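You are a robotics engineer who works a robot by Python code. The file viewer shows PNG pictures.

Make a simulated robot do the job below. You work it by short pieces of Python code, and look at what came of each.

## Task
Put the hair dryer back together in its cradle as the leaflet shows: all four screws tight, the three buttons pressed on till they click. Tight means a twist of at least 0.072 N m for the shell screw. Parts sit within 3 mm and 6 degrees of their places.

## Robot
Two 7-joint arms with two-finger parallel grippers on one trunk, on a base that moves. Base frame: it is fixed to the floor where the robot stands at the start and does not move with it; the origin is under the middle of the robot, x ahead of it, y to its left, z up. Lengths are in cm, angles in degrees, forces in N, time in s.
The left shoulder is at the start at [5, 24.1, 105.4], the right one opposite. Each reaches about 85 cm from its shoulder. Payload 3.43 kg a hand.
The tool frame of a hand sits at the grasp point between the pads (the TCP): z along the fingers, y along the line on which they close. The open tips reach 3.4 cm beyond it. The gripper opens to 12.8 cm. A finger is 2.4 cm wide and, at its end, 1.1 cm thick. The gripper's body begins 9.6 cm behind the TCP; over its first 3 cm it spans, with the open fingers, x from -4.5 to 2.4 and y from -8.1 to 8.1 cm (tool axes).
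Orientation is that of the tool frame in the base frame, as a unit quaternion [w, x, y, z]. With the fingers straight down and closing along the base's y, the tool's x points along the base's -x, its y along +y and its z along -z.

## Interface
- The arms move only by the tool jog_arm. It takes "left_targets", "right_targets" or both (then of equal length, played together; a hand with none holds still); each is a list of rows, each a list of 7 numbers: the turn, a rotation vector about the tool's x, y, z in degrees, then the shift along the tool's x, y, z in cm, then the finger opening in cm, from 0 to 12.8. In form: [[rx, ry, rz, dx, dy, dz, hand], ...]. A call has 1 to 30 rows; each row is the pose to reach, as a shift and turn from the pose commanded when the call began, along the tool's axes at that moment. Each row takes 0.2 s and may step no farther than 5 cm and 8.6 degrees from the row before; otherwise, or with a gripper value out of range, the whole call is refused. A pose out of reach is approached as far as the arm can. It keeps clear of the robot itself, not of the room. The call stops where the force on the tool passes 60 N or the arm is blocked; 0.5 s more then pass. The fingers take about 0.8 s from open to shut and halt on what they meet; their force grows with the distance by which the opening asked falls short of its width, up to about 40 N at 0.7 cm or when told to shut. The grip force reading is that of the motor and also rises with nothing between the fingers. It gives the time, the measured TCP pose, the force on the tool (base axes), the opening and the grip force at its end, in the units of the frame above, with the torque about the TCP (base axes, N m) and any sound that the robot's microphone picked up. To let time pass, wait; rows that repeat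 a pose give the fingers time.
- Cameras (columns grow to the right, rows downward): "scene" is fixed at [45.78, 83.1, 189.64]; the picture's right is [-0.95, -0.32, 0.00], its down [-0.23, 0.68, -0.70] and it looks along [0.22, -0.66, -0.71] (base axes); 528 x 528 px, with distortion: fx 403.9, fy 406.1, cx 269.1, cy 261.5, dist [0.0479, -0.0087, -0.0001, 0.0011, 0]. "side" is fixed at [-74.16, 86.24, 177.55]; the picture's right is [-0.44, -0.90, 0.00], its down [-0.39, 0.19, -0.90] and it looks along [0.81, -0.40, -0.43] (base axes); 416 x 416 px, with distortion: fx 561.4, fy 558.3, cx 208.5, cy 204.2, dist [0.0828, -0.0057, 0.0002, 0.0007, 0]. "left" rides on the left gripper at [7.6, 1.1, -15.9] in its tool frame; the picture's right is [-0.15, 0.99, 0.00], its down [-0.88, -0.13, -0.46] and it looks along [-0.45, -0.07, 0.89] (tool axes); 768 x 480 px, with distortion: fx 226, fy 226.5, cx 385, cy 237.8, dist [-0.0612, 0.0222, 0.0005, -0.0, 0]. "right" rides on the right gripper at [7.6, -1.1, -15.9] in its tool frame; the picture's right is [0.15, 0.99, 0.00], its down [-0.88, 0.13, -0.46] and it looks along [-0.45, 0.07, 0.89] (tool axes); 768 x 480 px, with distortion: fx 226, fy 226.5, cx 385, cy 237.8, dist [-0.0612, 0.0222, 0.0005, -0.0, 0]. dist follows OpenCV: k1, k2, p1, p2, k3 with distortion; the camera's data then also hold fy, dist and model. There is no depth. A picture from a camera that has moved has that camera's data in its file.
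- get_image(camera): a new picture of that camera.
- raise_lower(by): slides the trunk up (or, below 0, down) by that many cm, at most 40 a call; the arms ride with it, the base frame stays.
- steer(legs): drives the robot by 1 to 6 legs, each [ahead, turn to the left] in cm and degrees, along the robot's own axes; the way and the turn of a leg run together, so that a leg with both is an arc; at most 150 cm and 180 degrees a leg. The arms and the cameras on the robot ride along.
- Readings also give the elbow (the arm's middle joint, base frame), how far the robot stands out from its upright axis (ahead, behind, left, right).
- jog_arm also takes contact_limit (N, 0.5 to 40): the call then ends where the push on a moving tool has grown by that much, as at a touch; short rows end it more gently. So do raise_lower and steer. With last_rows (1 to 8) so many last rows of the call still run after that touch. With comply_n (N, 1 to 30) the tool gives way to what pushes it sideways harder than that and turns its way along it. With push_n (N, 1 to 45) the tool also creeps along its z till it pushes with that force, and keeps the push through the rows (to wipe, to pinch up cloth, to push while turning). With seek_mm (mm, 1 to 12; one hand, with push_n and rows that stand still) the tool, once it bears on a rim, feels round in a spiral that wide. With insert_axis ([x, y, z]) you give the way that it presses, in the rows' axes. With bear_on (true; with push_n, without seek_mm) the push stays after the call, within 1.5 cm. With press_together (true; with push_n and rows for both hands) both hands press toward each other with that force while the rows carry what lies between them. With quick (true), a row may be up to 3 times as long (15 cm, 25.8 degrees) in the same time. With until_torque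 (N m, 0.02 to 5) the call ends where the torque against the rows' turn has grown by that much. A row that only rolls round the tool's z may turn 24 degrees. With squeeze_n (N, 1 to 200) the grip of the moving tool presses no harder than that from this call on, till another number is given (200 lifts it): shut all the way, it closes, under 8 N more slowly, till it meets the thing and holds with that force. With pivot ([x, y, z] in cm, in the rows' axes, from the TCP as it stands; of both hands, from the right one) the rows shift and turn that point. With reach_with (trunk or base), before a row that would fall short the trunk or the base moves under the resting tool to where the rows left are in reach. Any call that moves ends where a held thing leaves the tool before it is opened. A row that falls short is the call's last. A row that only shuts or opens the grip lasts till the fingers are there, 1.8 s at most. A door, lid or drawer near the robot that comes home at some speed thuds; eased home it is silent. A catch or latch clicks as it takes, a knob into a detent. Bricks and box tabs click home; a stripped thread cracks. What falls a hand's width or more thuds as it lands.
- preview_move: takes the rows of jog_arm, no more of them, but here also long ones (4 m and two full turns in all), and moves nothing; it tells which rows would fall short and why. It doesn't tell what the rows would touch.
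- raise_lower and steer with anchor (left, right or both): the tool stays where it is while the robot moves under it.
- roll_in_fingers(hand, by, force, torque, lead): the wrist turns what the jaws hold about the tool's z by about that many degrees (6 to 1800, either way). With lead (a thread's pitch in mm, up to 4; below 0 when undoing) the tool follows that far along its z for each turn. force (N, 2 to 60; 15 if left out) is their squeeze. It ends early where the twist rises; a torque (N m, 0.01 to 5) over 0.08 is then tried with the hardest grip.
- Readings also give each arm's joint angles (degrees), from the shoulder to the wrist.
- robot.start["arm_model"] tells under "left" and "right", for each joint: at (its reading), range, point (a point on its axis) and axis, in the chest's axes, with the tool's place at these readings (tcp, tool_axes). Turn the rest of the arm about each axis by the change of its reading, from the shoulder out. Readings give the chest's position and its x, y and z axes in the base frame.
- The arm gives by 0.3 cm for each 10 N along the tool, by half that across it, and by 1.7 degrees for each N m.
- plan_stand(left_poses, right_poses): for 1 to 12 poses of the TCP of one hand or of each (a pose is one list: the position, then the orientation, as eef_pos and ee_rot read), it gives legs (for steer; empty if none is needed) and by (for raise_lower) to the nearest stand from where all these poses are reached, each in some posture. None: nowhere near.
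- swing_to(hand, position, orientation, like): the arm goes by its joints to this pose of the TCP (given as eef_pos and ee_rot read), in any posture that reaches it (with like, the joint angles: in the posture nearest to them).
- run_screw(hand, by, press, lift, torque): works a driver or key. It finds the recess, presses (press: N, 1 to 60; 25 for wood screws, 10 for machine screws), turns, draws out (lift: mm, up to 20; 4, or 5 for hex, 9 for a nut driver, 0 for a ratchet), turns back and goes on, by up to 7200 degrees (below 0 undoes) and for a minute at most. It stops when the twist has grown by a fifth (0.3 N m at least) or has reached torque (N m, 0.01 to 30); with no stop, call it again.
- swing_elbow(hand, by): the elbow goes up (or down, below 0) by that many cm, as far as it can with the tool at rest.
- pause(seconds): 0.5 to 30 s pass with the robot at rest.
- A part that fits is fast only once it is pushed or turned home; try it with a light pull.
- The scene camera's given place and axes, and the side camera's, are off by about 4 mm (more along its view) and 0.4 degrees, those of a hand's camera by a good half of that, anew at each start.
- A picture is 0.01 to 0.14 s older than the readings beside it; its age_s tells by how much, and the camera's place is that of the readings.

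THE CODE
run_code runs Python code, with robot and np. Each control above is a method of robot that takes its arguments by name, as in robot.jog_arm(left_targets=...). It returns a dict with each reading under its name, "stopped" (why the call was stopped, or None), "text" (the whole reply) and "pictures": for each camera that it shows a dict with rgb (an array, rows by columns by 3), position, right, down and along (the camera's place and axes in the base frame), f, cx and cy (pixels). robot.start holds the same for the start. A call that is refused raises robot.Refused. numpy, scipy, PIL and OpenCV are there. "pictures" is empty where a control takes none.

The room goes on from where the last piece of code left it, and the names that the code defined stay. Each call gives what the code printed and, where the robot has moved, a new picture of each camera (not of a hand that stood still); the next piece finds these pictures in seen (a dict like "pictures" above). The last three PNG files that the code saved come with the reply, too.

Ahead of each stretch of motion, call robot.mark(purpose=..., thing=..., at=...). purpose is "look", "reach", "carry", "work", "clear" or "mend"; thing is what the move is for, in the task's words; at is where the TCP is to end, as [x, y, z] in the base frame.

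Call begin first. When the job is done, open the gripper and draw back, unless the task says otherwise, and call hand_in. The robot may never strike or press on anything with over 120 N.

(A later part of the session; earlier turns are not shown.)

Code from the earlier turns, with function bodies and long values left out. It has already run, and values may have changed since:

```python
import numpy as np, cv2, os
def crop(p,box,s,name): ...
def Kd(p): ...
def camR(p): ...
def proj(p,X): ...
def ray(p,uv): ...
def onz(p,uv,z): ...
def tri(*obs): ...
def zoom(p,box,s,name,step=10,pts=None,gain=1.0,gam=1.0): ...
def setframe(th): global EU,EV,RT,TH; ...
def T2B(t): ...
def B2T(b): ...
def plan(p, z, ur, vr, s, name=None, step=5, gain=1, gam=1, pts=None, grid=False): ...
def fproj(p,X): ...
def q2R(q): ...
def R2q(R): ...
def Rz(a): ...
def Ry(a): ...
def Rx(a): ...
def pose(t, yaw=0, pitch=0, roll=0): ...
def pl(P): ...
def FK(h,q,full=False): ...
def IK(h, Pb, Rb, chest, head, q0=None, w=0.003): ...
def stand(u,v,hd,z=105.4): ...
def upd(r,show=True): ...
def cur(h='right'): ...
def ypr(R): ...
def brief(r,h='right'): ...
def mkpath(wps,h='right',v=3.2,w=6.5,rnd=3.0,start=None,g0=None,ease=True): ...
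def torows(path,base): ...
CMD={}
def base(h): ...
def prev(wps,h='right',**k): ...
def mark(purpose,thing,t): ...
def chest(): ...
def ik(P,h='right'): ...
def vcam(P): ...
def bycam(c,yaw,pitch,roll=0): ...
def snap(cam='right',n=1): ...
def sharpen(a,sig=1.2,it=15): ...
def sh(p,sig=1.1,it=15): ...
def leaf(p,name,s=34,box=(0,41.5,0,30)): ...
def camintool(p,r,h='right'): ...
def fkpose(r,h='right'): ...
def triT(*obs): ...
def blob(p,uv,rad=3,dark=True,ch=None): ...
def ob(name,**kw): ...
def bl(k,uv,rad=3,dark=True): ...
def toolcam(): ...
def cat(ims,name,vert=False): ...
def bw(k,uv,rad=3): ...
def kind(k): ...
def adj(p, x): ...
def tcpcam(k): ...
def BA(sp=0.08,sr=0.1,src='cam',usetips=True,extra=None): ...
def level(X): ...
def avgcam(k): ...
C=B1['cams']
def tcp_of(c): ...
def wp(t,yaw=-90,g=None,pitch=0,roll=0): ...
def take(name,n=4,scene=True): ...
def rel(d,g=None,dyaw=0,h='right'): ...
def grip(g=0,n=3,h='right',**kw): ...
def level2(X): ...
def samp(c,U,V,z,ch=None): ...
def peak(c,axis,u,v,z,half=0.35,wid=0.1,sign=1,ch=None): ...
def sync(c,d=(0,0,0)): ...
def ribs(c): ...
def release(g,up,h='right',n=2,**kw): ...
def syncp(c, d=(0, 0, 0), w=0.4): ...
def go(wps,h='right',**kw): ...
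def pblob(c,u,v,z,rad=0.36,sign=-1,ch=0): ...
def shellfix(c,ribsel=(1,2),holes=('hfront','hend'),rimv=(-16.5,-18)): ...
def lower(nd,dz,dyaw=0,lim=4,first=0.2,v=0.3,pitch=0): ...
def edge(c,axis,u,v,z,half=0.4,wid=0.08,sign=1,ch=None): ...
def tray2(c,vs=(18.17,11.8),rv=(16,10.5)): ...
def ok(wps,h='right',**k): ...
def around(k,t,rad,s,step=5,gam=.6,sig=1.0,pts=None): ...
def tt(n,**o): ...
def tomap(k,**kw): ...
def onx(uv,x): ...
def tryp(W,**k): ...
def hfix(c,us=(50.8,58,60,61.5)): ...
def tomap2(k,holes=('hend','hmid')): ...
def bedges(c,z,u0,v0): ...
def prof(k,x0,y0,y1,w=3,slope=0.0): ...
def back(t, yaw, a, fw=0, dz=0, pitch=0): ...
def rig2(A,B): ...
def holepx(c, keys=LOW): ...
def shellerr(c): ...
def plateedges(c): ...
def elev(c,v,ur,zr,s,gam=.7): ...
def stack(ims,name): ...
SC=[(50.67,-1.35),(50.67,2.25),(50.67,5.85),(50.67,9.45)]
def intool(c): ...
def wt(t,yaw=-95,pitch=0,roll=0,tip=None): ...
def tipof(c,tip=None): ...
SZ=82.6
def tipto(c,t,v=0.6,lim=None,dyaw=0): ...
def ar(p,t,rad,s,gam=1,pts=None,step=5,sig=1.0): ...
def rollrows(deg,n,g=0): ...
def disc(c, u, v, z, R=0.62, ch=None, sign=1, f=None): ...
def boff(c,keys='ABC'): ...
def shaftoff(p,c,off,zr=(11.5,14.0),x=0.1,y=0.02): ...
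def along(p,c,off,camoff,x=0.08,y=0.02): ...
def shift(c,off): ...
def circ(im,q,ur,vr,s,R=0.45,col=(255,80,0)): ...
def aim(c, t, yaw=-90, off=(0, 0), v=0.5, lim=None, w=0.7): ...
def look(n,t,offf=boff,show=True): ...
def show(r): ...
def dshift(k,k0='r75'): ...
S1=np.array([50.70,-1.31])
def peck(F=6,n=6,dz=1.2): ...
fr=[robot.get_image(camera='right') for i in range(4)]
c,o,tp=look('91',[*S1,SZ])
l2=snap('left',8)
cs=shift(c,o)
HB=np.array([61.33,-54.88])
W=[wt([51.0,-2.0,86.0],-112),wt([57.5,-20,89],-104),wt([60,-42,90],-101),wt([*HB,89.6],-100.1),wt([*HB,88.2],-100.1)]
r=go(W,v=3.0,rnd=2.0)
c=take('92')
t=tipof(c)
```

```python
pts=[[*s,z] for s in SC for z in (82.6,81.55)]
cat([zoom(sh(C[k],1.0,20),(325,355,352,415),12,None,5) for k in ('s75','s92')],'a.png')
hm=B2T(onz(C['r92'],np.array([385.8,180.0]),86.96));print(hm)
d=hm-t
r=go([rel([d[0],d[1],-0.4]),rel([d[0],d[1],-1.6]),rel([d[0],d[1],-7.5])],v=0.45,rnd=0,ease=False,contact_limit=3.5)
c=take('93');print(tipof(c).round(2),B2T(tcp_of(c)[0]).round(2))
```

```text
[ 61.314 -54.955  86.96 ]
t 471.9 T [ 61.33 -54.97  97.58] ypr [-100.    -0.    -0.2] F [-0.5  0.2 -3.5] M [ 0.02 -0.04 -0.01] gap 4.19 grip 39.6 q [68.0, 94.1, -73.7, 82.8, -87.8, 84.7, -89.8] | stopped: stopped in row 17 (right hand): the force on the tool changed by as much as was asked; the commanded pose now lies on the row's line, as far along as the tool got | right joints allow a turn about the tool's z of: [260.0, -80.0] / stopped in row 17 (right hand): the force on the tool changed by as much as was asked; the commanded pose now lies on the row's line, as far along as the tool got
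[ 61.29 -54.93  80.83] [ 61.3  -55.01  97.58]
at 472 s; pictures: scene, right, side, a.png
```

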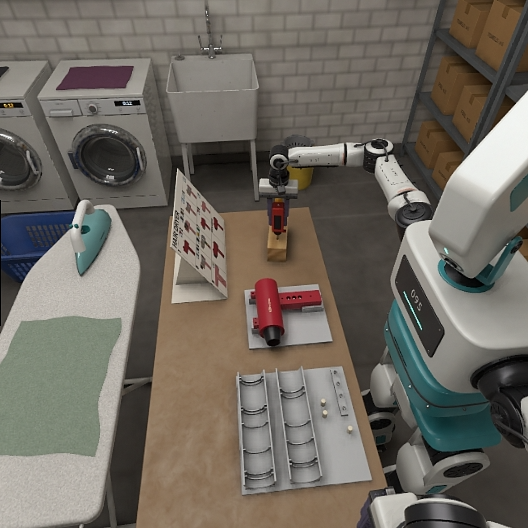

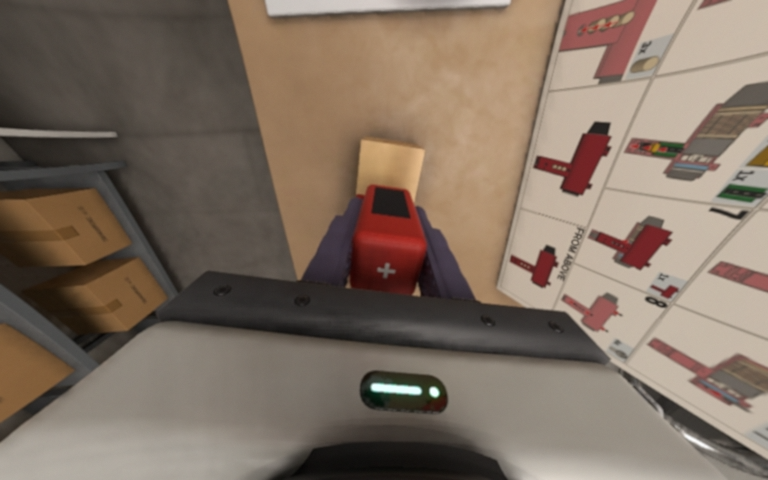

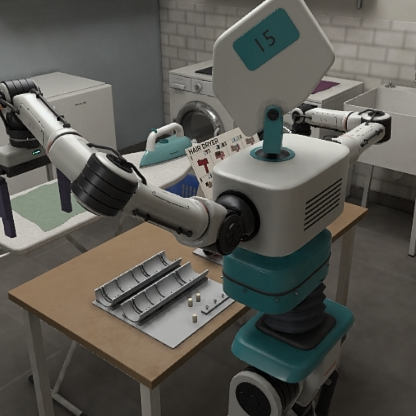

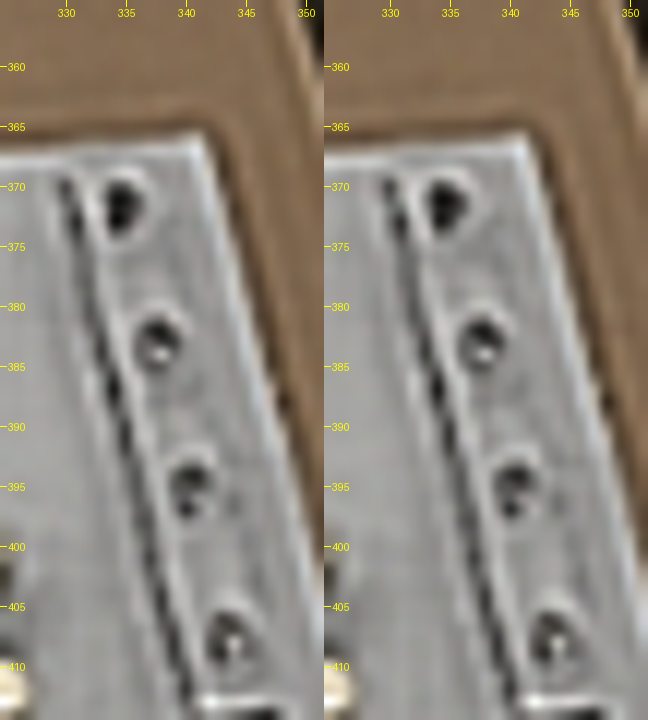

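```python
XO=0.5
FT=np.array([XO,0,3.4])   # point between the fingertips where the screw is held
mark('clear','electric driver',[61.3,-55,107.5])
r=grip(6.4,2)
CMD.pop('right',None)
W=[wp([61.3,-54.95,104],-100),wp([61.0,-53.5,108.2],-100)]
h=wt([*SC[0],83.6],-90,tip=FT)
W2=[wp([60.3,-45,107.5],-98,5),wp([58,-20,96],-94,2.4),wp([51.5,-3.5,90],-90,1.7),(h[0],h[1],1.7)]
ok(W+W2)
if r['right_grip_force']<3:
    go(W,v=2.4)
    mark('reach','screw',B2T(h[0]))
    go(W2,v=3.2,rnd=2.0)
    c=take('94');o=boff(c);print(o,tipof(c,FT)-[*o,0],ypr(tcp_of(c)[1]))
    cs=shift(c,o)
    cat([ar(cs,[*SC[0],SZ],36,9,pts=[[*SC[0],SZ],[*SC[1],SZ],tipof(cs,FT)]),around('s94',[61.3,-55,95],36,9)],'a.png')
```

```text
t 472.6 T [ 61.28 -55.27  97.81] ypr [-100.    -0.    -0.2] F [ 0.   0.  -0.6] M [ 0.01 -0.02  0.  ] gap 6.38 grip 0.0 q [68.1, 94.3, -73.5, 82.9, -87.8, 85.0, -89.9] | stopped: None | right joints allow a turn about the tool's z of: [260.0, -80.0]
t 474.5 T [ 60.85 -53.27 108.08] ypr [-100.     0.1    0.2] F [ 0.4 -0.3  0. ] M [ 0.04  0.01 -0.06] gap 6.38 grip 0.0 q [74.7, 94.0, -60.4, 85.9, -90.1, 104.2, -86.4] | stopped: None | right joints allow a turn about the tool's z of: [250.0, -80.0]
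t 479.2 T [50.65 -1.55 86.67] ypr [-90.    0.    0.4] F [ 0.3 -0.5  0.3] M [ 0.01  0.   -0.03] gap 1.65 grip 0.0 q [56.2, 32.3, -89.8, 133.8, -123.5, 96.6, 11.0] | stopped: None | right joints allow a turn about the tool's z of: [170.0, -220.0]
[0.228 0.109] [50.437 -1.141 83.39 ] [-90.058   0.058   0.366]
at 479 s; pictures: scene, right, side, a.png
```

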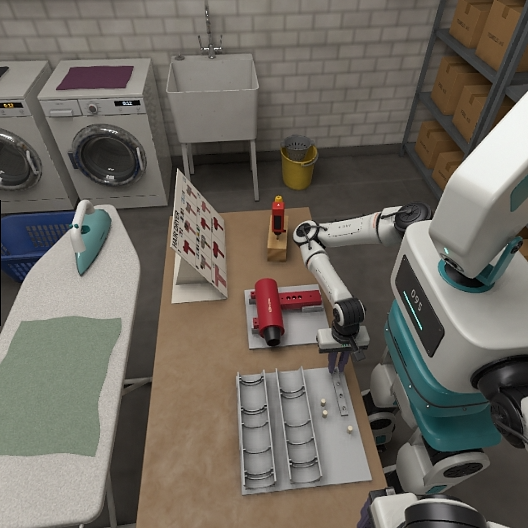

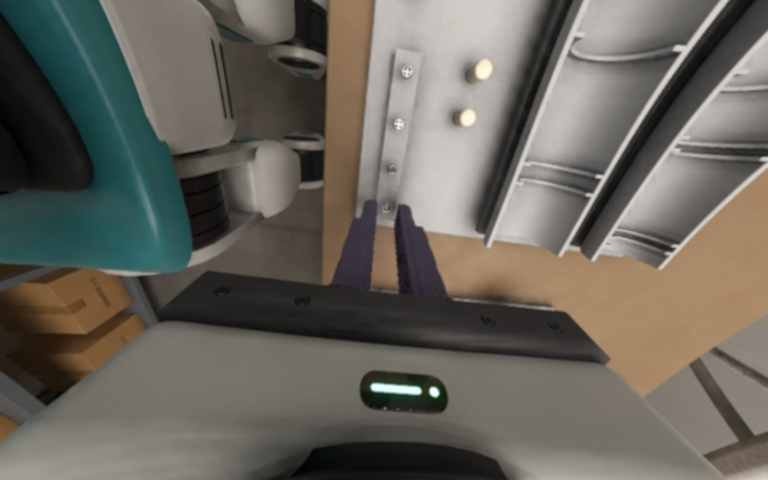

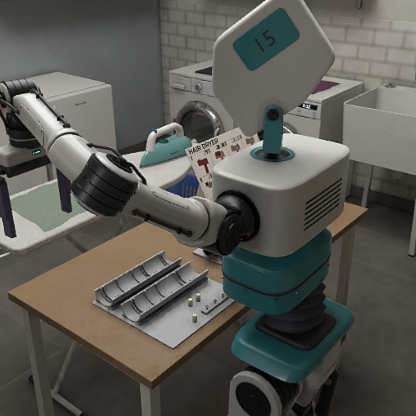

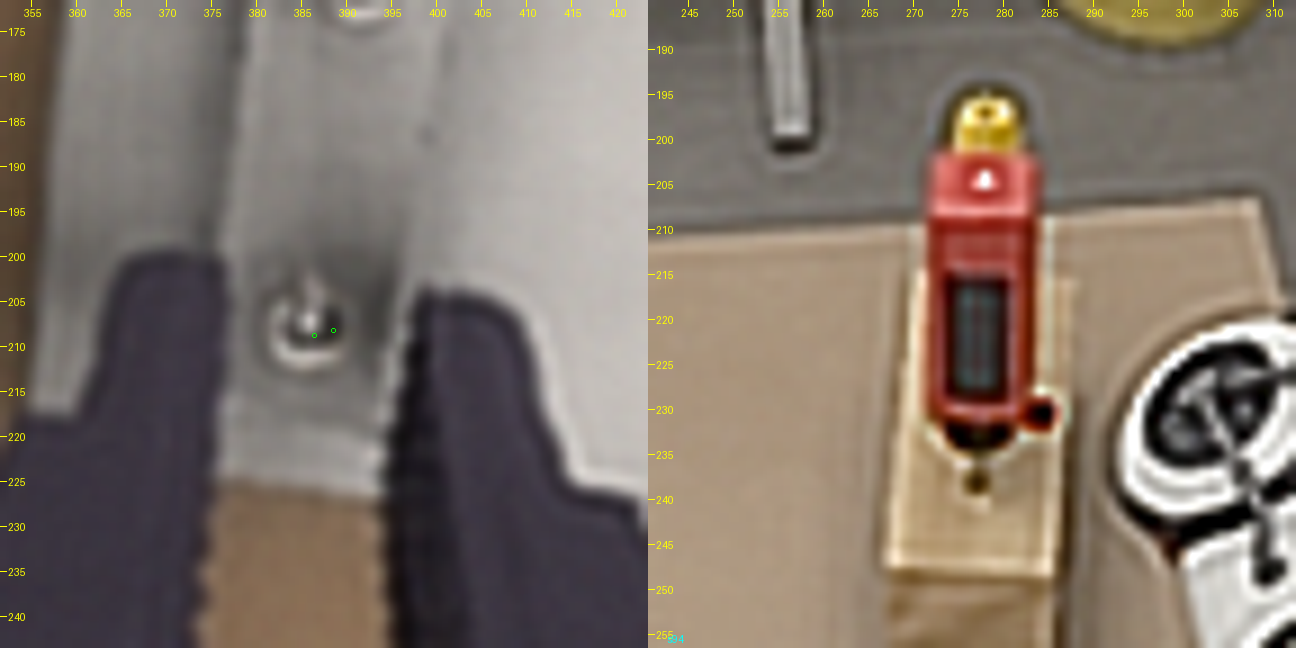

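```python
c=C['r94'];o=boff(c,'BC');print(o,tipof(c,FT)-[*o,0]);cs=shift(c,o)
im=plan(sh(cs,1.0,20),82.55,(49.4,52),(-3.5,11),90,None,0.5,gam=1)
for q in SC: circ(im,q,(49.4,52),(-3.5,11),90)
im2=plan(sh(cs,1.0,20),81.55,(49.4,52),(-3.5,11),90,None,0.5,gam=1)
stack([im,im2],'a.png')
```

```text
[-0.025  0.063] [50.69  -1.095 83.39 ]
at 479 s; pictures: a.png
```

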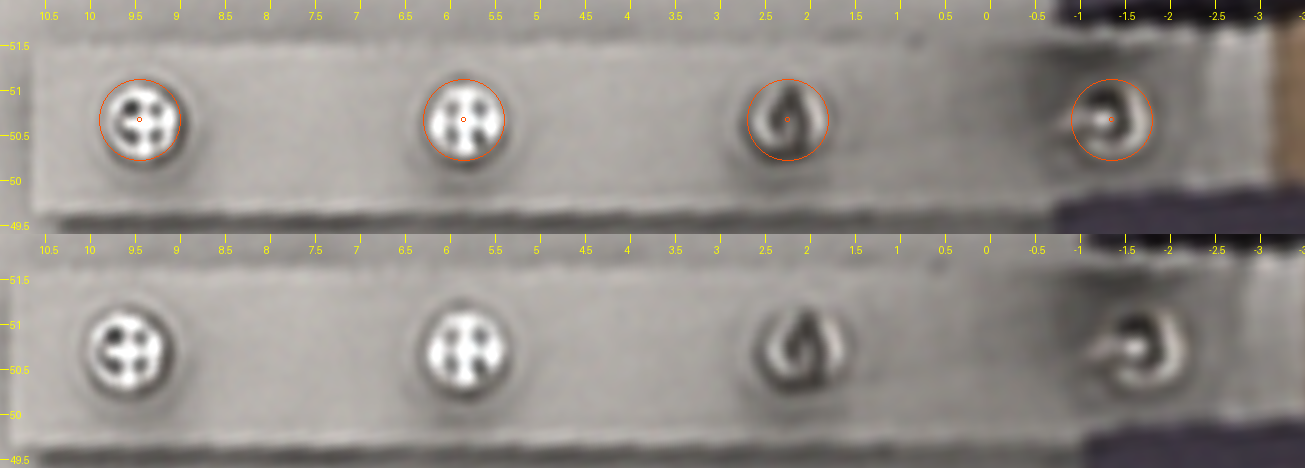

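```python
def ftto(c,o,t,v=0.5,lim=3,tip=None,first=None):
    d=np.array(t,float)-(tipof(c,FT if tip is None else tip)-[o[0],o[1],0])
    W=[rel(d)] if first is None else [rel([d[0],d[1],-first]),rel(d)]
    return go(W,v=v,rnd=0,**({} if lim is None else dict(contact_limit=lim)))
r=ftto(C['r94'],o,[50.66,-1.33,82.02])
c=take('95');o=boff(c,'BC');ft=tipof(c,FT)-[*o,0];print(o,ft)
if np.abs(ft-[50.66,-1.33,82.02]).max()<0.17:
    r=grip(0,2,squeeze_n=12)
    c=take('96');o=boff(c,'BC');print(o,tipof(c,FT)-[*o,0])
    cat([ar(shift(C[k],o),[*SC[0],SZ],24,13,pts=[[*SC[0],SZ]],gam=.7) for k in ('r95','r96')],'a.png')
```

```text
t 480.6 T [50.83 -1.79 85.47] ypr [-90.1  -0.1   0.4] F [-1.   0.2  0.3] M [0.04 0.02 0.02] gap 1.65 grip 0.1 q [55.0, 33.2, -91.1, 132.7, -125.7, 94.8, 9.7] | stopped: None | right joints allow a turn about the tool's z of: [180.0, -220.0]
[-0.009  0.09 ] [50.745 -1.396 82.059]
t 482.0 T [50.82 -1.79 85.46] ypr [-90.2  -0.1   0.4] F [0.  0.1 0.3] M [0.04 0.01 0.02] gap 0.84 grip 10.7 q [55.0, 33.2, -91.2, 132.7, -125.7, 94.8, 9.7] | stopped: None | right joints allow a turn about the tool's z of: [180.0, -220.0]
[-0.005  0.094] [50.734 -1.39  82.048]
at 482 s; pictures: scene, right, side, a.png
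```

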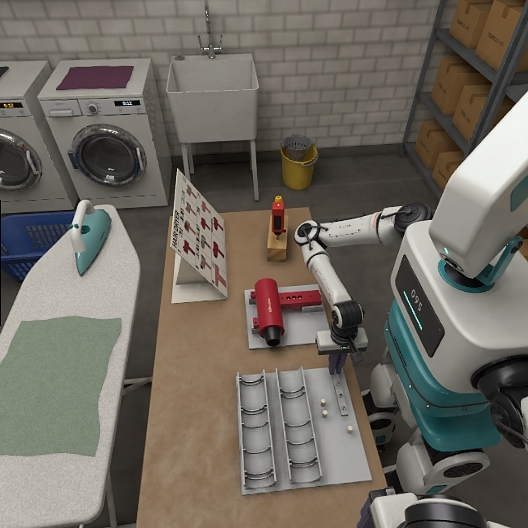

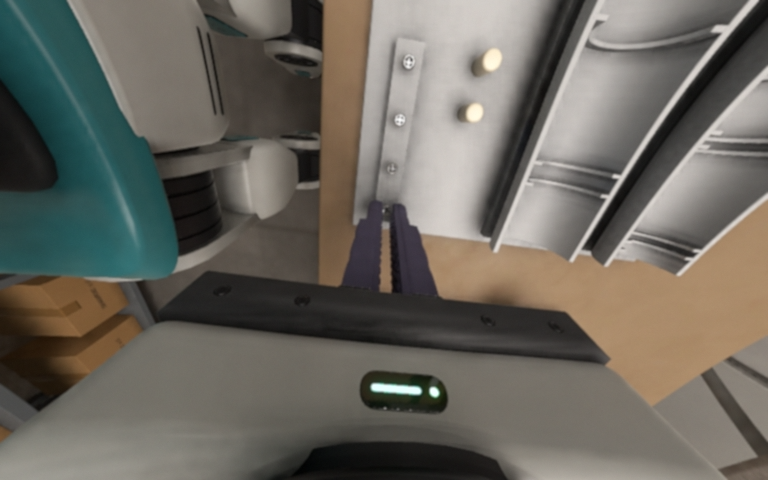

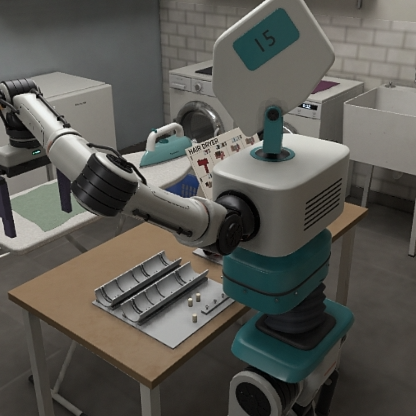

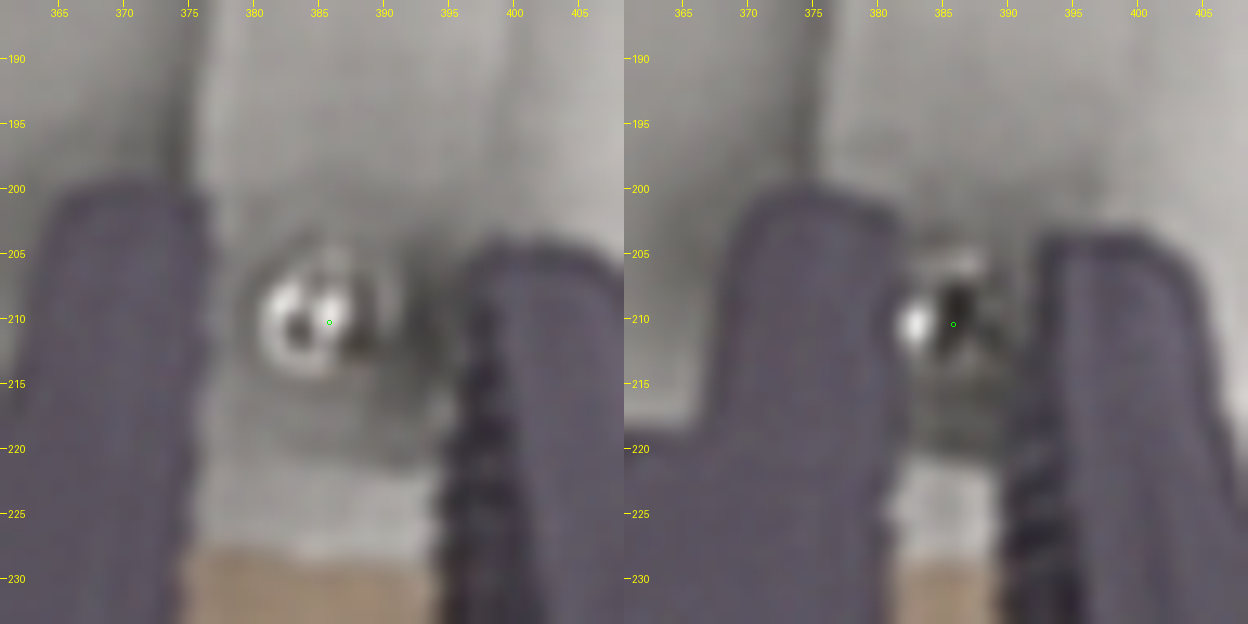

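```python
mark('carry','screw',[63.4,-27.35,89.5])
r=go([rel([0,0,3.0])],v=0.45,contact_limit=4);show(r)
c=take('97');o=boff(c,'BC');ft=tipof(c,FT)-[*o,0];print(o,ft)
l2=snap('left',8);C['l97']=l2
cat([ar(shift(c,o),ft,20,11,gam=.7,pts=[[*SC[0],81.55]]),ar(C['s97'],ft,14,16),ar(l2,ft,20,11.2)],'a.png')
```

```text
t 484.2 T [50.87 -1.91 88.49] ypr [-90.2   0.    0.4] F [-0.5  0.4 -0.8] M [-0.01 -0.   -0.03] gap 0.84 grip 10.2 q [57.8, 32.8, -87.7, 135.6, -120.4, 98.3, 11.5] | stopped: None | right joints allow a turn about the tool's z of: [170.0, -200.0]
['time: 484.2', 'right_eef_pos: [47.08, 19.36, 88.49]', 'right_ee_rot: [0.002, 0.542, 0.84, 0.003]', 'right_wrist_force: [-0.6, 0.2, -0.8]', 'right_torque: [-0.01, -0.01, -0.03]', 'right_finger_gap: 0.84', 'right_grip_force: 10.2', 'right_joint angles: [57.8, 32.8, -87.7, 135.6, -120.4, 98.3, 11.5]']
[0.018 0.06 ] [50.813 -1.402 85.093]
at 484 s; pictures: scene, right, side, a.png
```

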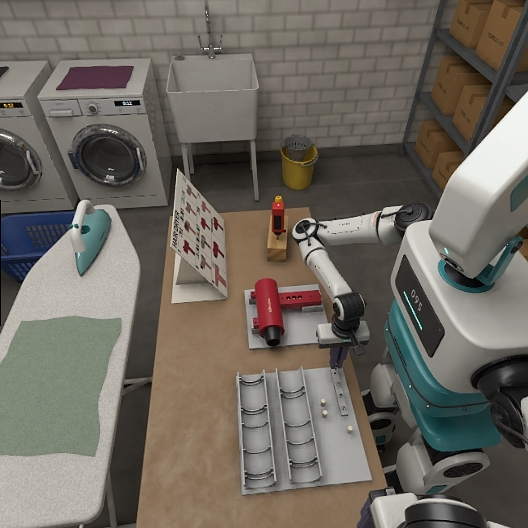

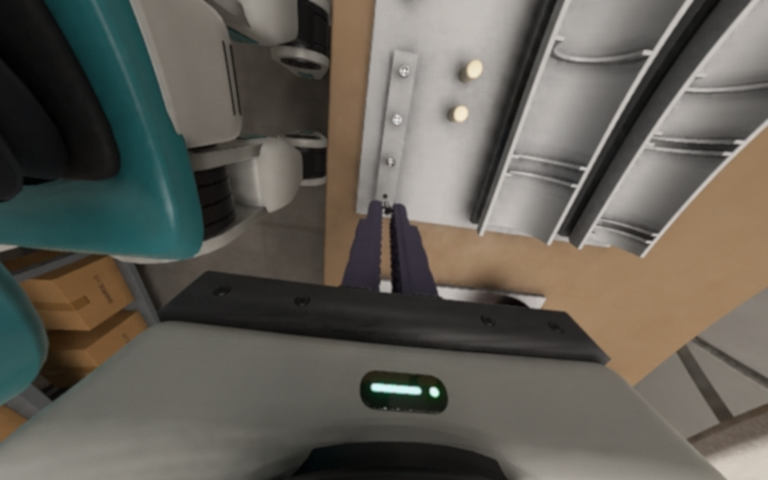

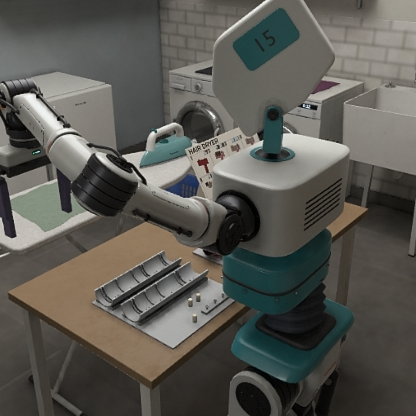

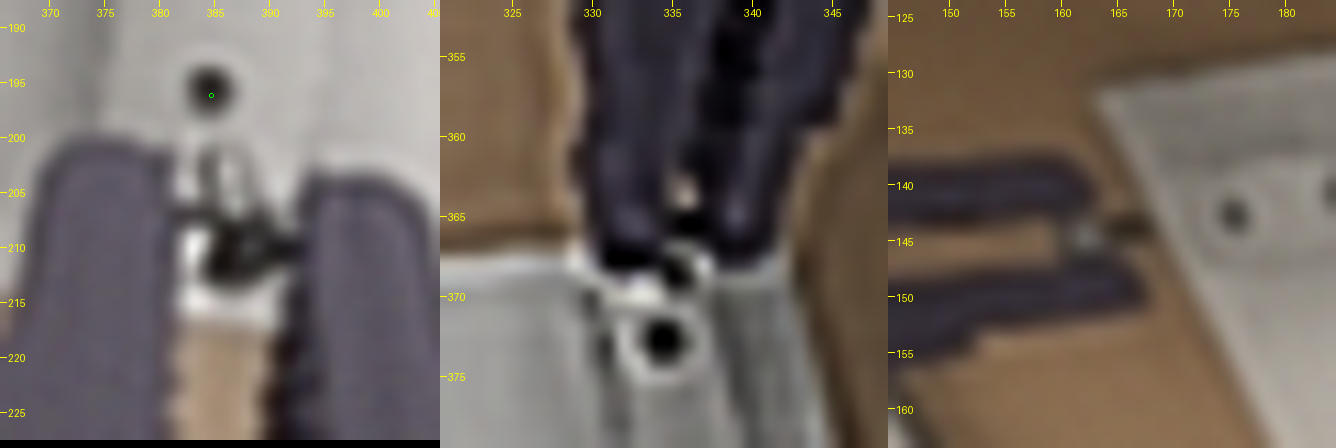

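```python
ZH=85.6
UHo={k:pblob(C['r71'],*v,ZH)[:2] for k,v in {'front':(72.5,-18.55),'rear':(72.55,-30.58),'mid':(63.02,-27.4),'end':(53.5,-27.42)}.items()};print(UHo)
ST_=np.array([0.55,0,4.85])
H=np.array([62.95,-27.36])
W=[wt([53.5,-7,87.5],-105,tip=ST_),wt([60.0,-21,89.6],-155,tip=ST_),wt([62.6,-27.3,89.3],-180,tip=ST_),wt([*H,86.6],-180,tip=ST_)]
ok(W)
mark('carry','screw',B2T(W[-1][0]))
r=go(W,v=2.6,w=7,rnd=1.2)
c=take('98');t=tipof(c,ST_);print(t.round(2),ypr(tcp_of(c)[1]))
cat([ar(c,t,22,14,gam=.7,pts=[[*H,ZH],t]),ar(C['s98'],t,22,14,gam=.7)],'a.png')
```

```text
{'front': array([ 72.536, -18.565]), 'rear': array([ 72.546, -30.599]), 'mid': array([ 63.03 , -27.405]), 'end': array([ 53.512, -27.415])}
t 487.9 T [ 62.49 -27.13  91.15] ypr [179.7  -0.1   0.2] F [-0.2 -0.   0.7] M [-0.01 -0.03 -0.01] gap 0.84 grip 10.2 q [53.5, 76.9, -66.4, 120.9, -103.2, 83.7, 44.7] | stopped: None | right joints allow a turn about the tool's z of: [120.0, -210.0]
[ 63.05 -27.11  86.38] [179.755  -0.131   0.252]
at 488 s; pictures: scene, right, side, a.png
```

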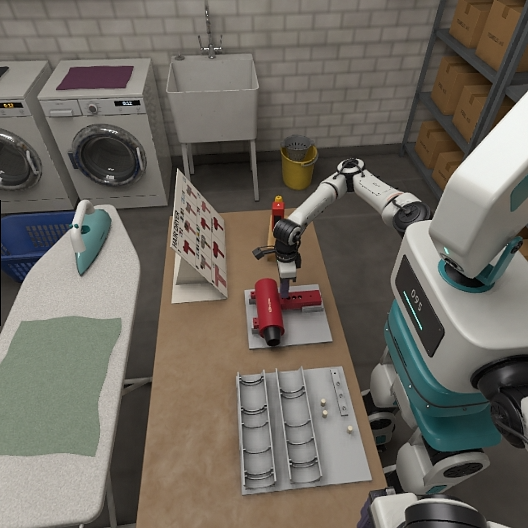

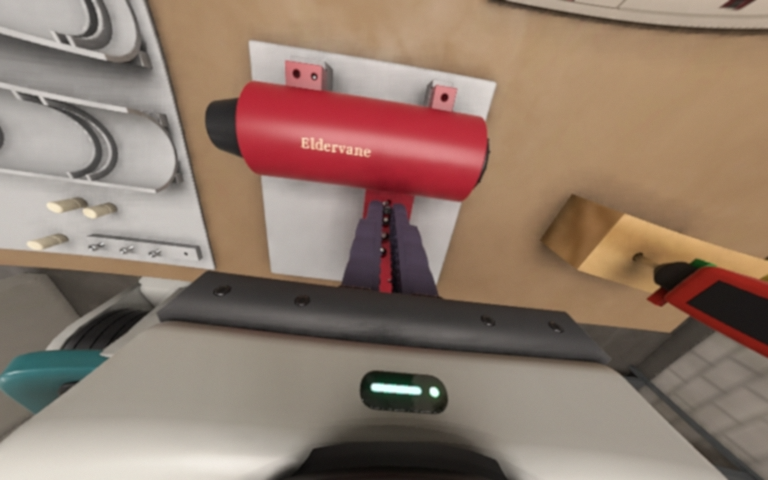

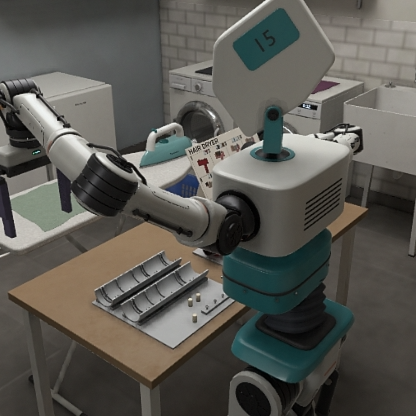

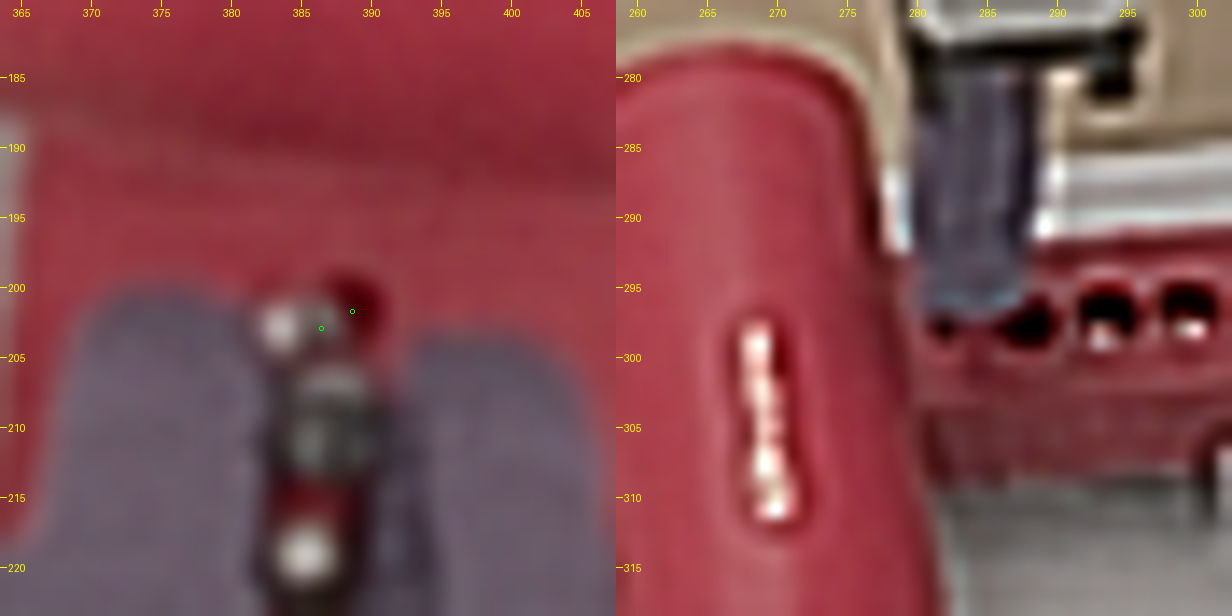

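```python
def chroma(c,box,s,pts=None,sig=1.0):
    a=sh(c,sig,20)['rgb'].astype(np.float32)
    lin=(a/255)**2.2
    g=(lin[...,1]+0.002)/(lin[...,0]+0.002)
    e=(lin[...,0]-1.0*lin[...,1]);e=np.clip(e/np.percentile(e[box[1]:box[3],box[0]:box[2]],90),0,1.2)/1.2
    return zoom((np.dstack([e]*3)*255).astype(np.uint8),box,s,None,5,pts=pts)
c=take('98',n=10,scene=False)
pp=fproj(c,T2B([[*H,ZH],tipof(c,ST_)]))
print(pp)
cat([chroma(c,(374,190,400,220),20,pp),zoom(sh(c,1.0,20),(374,190,400,220),20,None,5,pts=pp,gam=.6),zoom(sh(C['r97'],1.0,20),(374,190,400,220),20,None,5,pts=pp[1:],gam=1)],'a.png')
print(pblob(c,72.5,-18.55,ZH),pblob(c,72.5,-30.55,ZH))
```

```text
[[388.704 201.729]
 [386.438 202.974]]
[ 72.425 -18.547 130.65 ] [ 72.452 -30.523 135.103]
at 488 s; pictures: a.png
```

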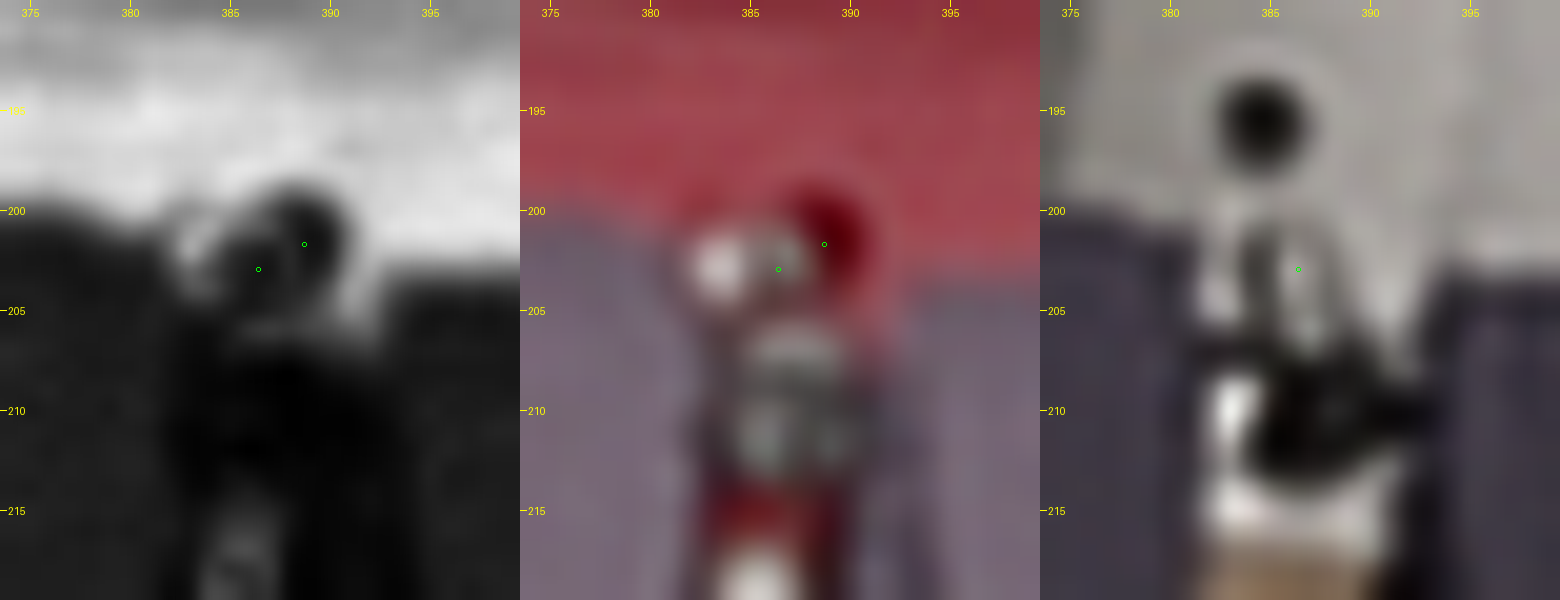

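```python
def tipray(c,px,z=4.85): return onz(intool(c),np.array(px,float),z)
ST_=tipray(c,(385.9,202.9));print(ST_)
hm=B2T(onz(c,np.array([388.25,201.45]),ZH));print(hm)
REF=np.mean([pblob(c,72.5,-18.55,ZH)[:2],pblob(c,72.5,-30.55,ZH)[:2]],0)
def lugoff(c): return np.mean([pblob(c,72.45,-18.55,ZH)[:2],pblob(c,72.45,-30.55,ZH)[:2]],0)-REF
HM=hm[:2].copy()
r=ftto(c,(0,0),[*HM,ZH+0.3],v=0.25,tip=ST_,lim=2.5)
c=take('99',n=6);o=lugoff(c);t=tipof(c,ST_)-[*o,0];print(o,t,t[:2]-HM)
cs=shift(c,o);pp=fproj(cs,T2B([[*HM,ZH],t]))
cat([chroma(c,(374,190,400,220),20,pp),zoom(sh(c,1.0,20),(374,190,400,220),20,None,5,pts=pp,gam=.6)],'a.png')
```

```text
[ 0.55  -0.052  4.85 ]
[ 62.972 -27.312  85.6  ]
t 489.1 T [ 62.42 -27.48  90.89] ypr [180.   -0.4   0.2] F [-0.9 -1.6 -0.2] M [ 0.   -0.02 -0.01] gap 0.84 grip 10.7 q [52.9, 77.3, -66.6, 120.9, -103.6, 82.8, 44.3] | stopped: None | right joints allow a turn about the tool's z of: [120.0, -210.0]
[ 0.075 -0.054] [ 62.959 -27.316  86.065] [-0.013 -0.004]
at 489 s; pictures: scene, right, side, a.png
```

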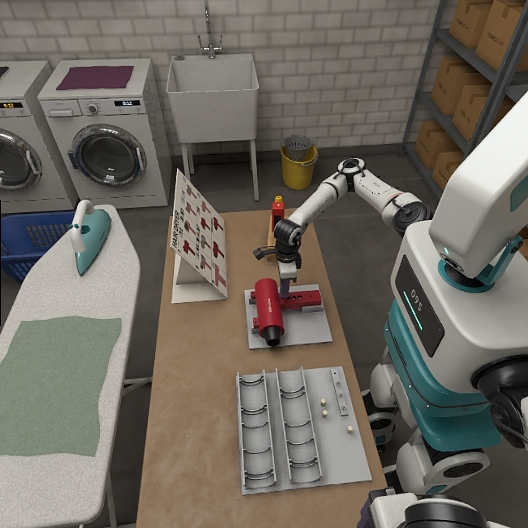

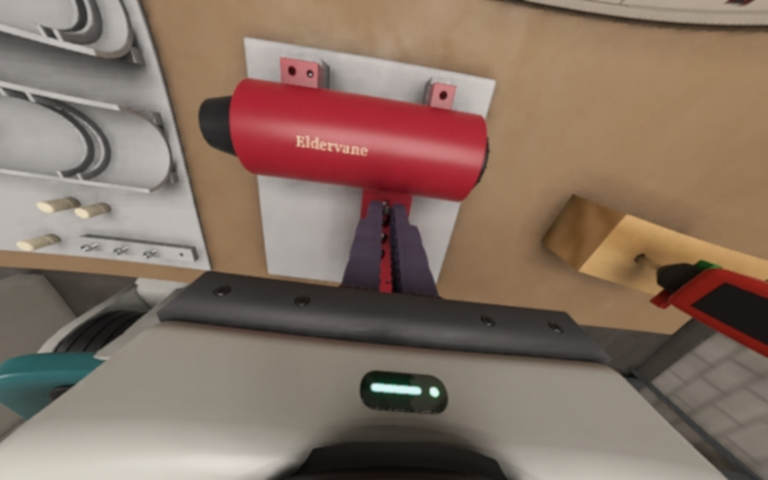

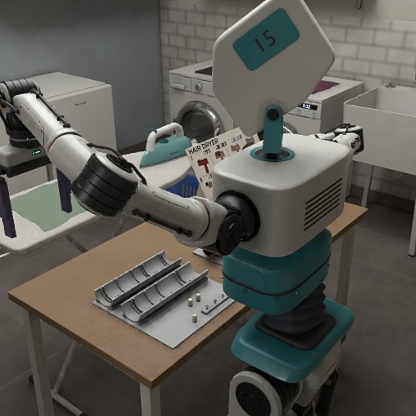

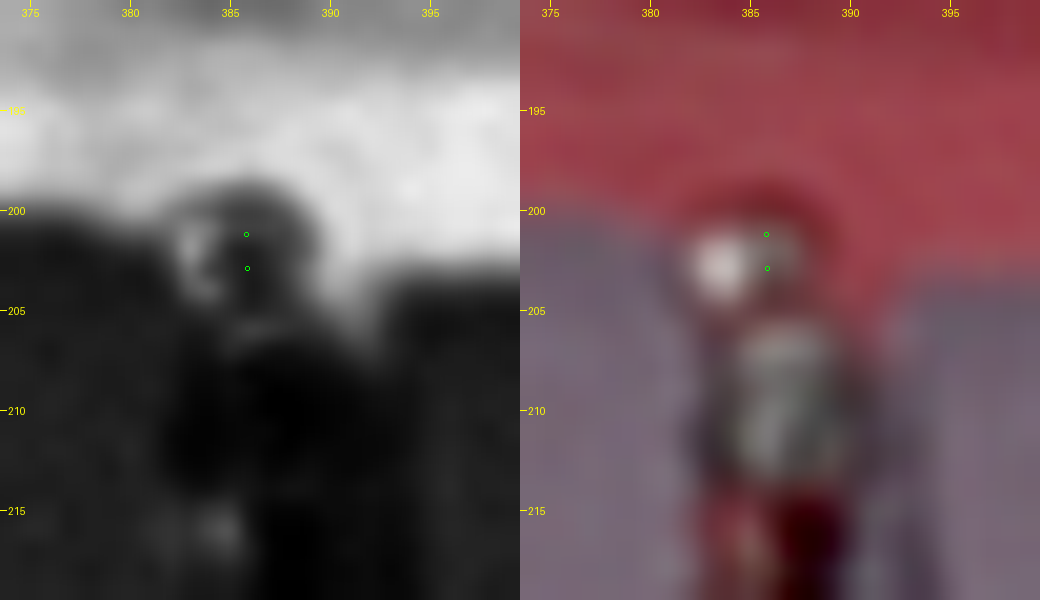

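```python
r=go([rel([0,0,-1.65])],v=0.17,rnd=0,ease=False,contact_limit=2.5)
c=take('100',n=6);o=lugoff(c);t=tipof(c,ST_)-[*o,0];print(o,t,t[:2]-HM)
cs=shift(c,o);pp=fproj(cs,T2B([[*HM,ZH],t]))
cat([chroma(c,(374,190,400,220),20,pp),zoom(sh(c,1.0,20),(374,190,400,220),20,None,5,pts=pp,gam=.6)],'a.png')
```

```text
t 491.8 T [ 62.39 -27.34  89.35] ypr [180.   -0.2  -0.1] F [ 1.5  2.8 -2.6] M [0.09 0.03 0.05] gap 0.84 grip 10.1 q [51.3, 76.8, -67.6, 119.9, -105.3, 80.7, 44.2] | stopped: stopped in row 10 (right hand): the force on the tool changed by as much as was asked; the commanded pose now lies on the row's line, as far along as the tool got | right joints allow a turn about the tool's z of: [130.0, -210.0] / stopped in row 10 (right hand): the force on the tool changed by as much as was asked; the commanded pose now lies on the row's line, as far along as the tool got
[ 0.001 -0.048] [ 62.938 -27.234  84.57 ] [-0.034  0.078]
at 492 s; pictures: scene, right, side, a.png
```

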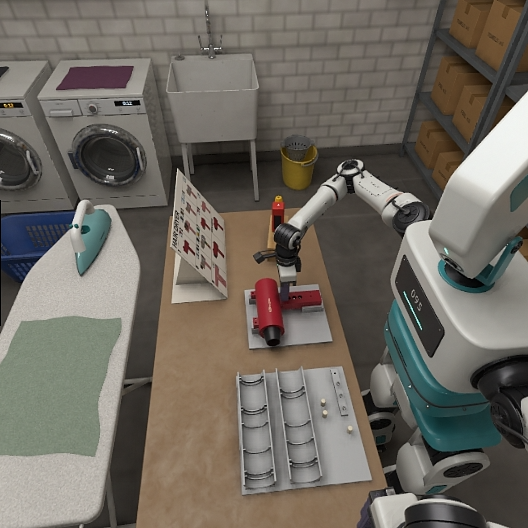

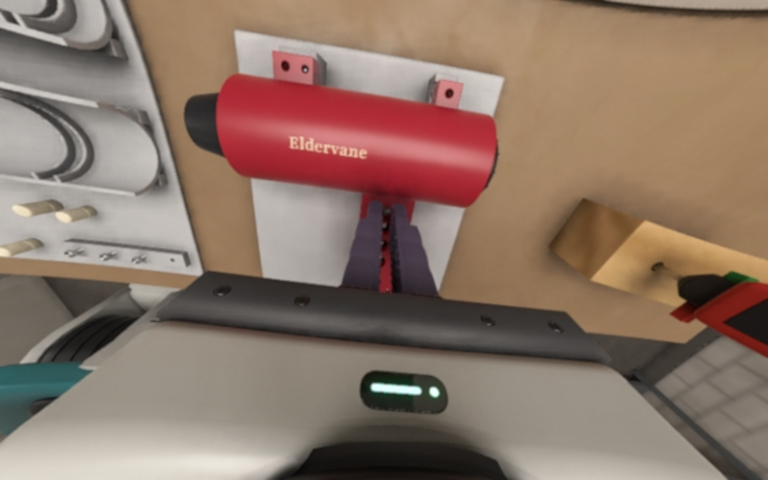

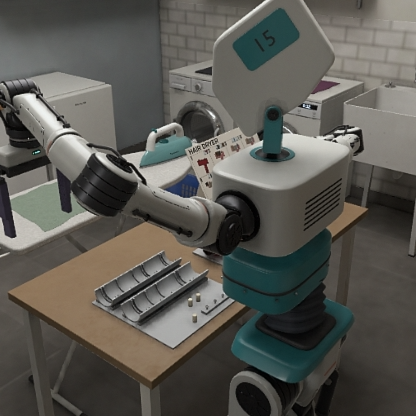

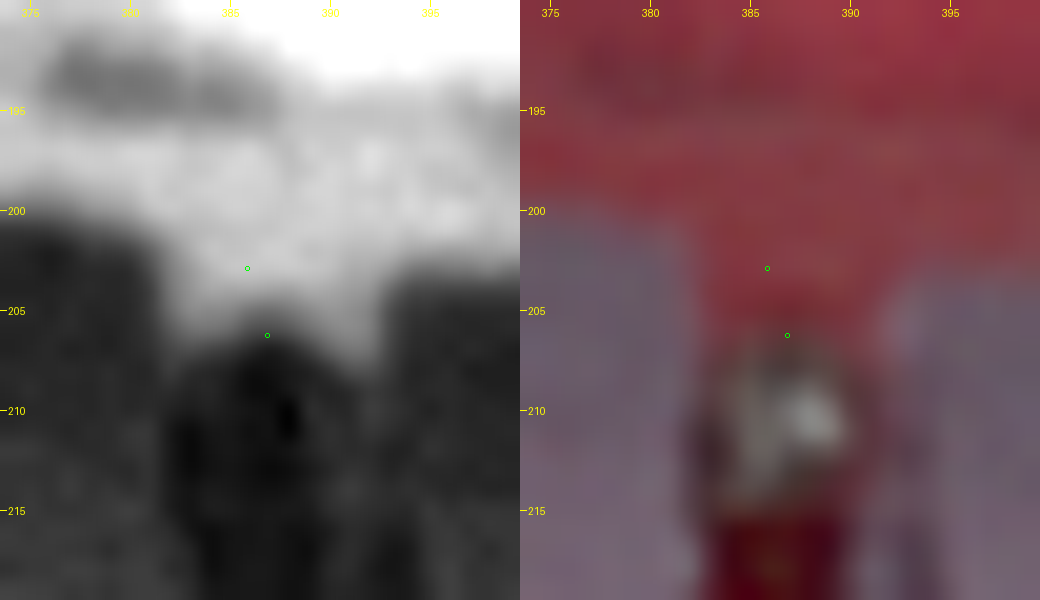

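```python
mark('clear','screw',[62.4,-27.3,93])
r=grip(1.7,2);CMD.pop('right',None)
h=wt([*SC[1],83.5],-90,tip=FT)
W=[wp([62.35,-27.35,92.6],-180)]
W2=[wp([59.5,-20,94],-155),wp([52.5,-2,90.5],-100),(h[0],h[1],None)]
ok(W+W2)
if r['right_grip_force']<3:
    go(W,v=1.6)
    c=take('101');o=lugoff(c);cs=shift(c,o)
    cat([ar(cs,[*HM,86],20,14,gam=.7,pts=[[*HM,ZH],[*HM,86.8]]),ar(C['s101'],[*HM,86],20,14,gam=.7)],'a.png')
    mark('reach','screw',B2T(h[0]))
    go(W2,v=3.0,w=7,rnd=1.5)
    c=take('102');o=boff(c,'BC');print(o,tipof(c,FT)-[*o,0],ypr(tcp_of(c)[1]))
    ar(shift(c,o),[*SC[1],SZ],30,10,pts=[[*SC[1],SZ],tipof(c,FT)-[*o,0]]).save('b.png')
```

```text
t 492.8 T [ 62.46 -27.48  89.62] ypr [180.   -0.2  -0.1] F [-0.3  0.1  0.5] M [ 0.01 -0.02 -0.01] gap 1.73 grip 0.0 q [51.5, 76.9, -67.3, 119.9, -104.9, 81.0, 43.9] | stopped: None | right joints allow a turn about the tool's z of: [130.0, -210.0]
t 493.9 T [ 62.2  -27.31  92.68] ypr [180.   -0.2  -0.1] F [ 1.   0.1 -0.3] M [ 0.   -0.01 -0.01] gap 1.73 grip 0.1 q [54.1, 78.2, -64.8, 122.1, -101.4, 85.0, 44.3] | stopped: None | right joints allow a turn about the tool's z of: [120.0, -210.0]
t 497.6 T [50.65  1.93 86.74] ypr [-90.2   0.3   0.2] F [-1.   0.   0.7] M [-0.03 -0.02 -0.03] gap 1.73 grip 0.1 q [55.8, 24.3, -89.3, 129.0, -123.0, 99.1, 13.6] | stopped: None | right joints allow a turn about the tool's z of: [170.0, -200.0]
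[-0.107  0.063] [50.702  2.358 83.332] [-90.14    0.323   0.153]
at 498 s; pictures: scene, right, side, a.png, b.png
```

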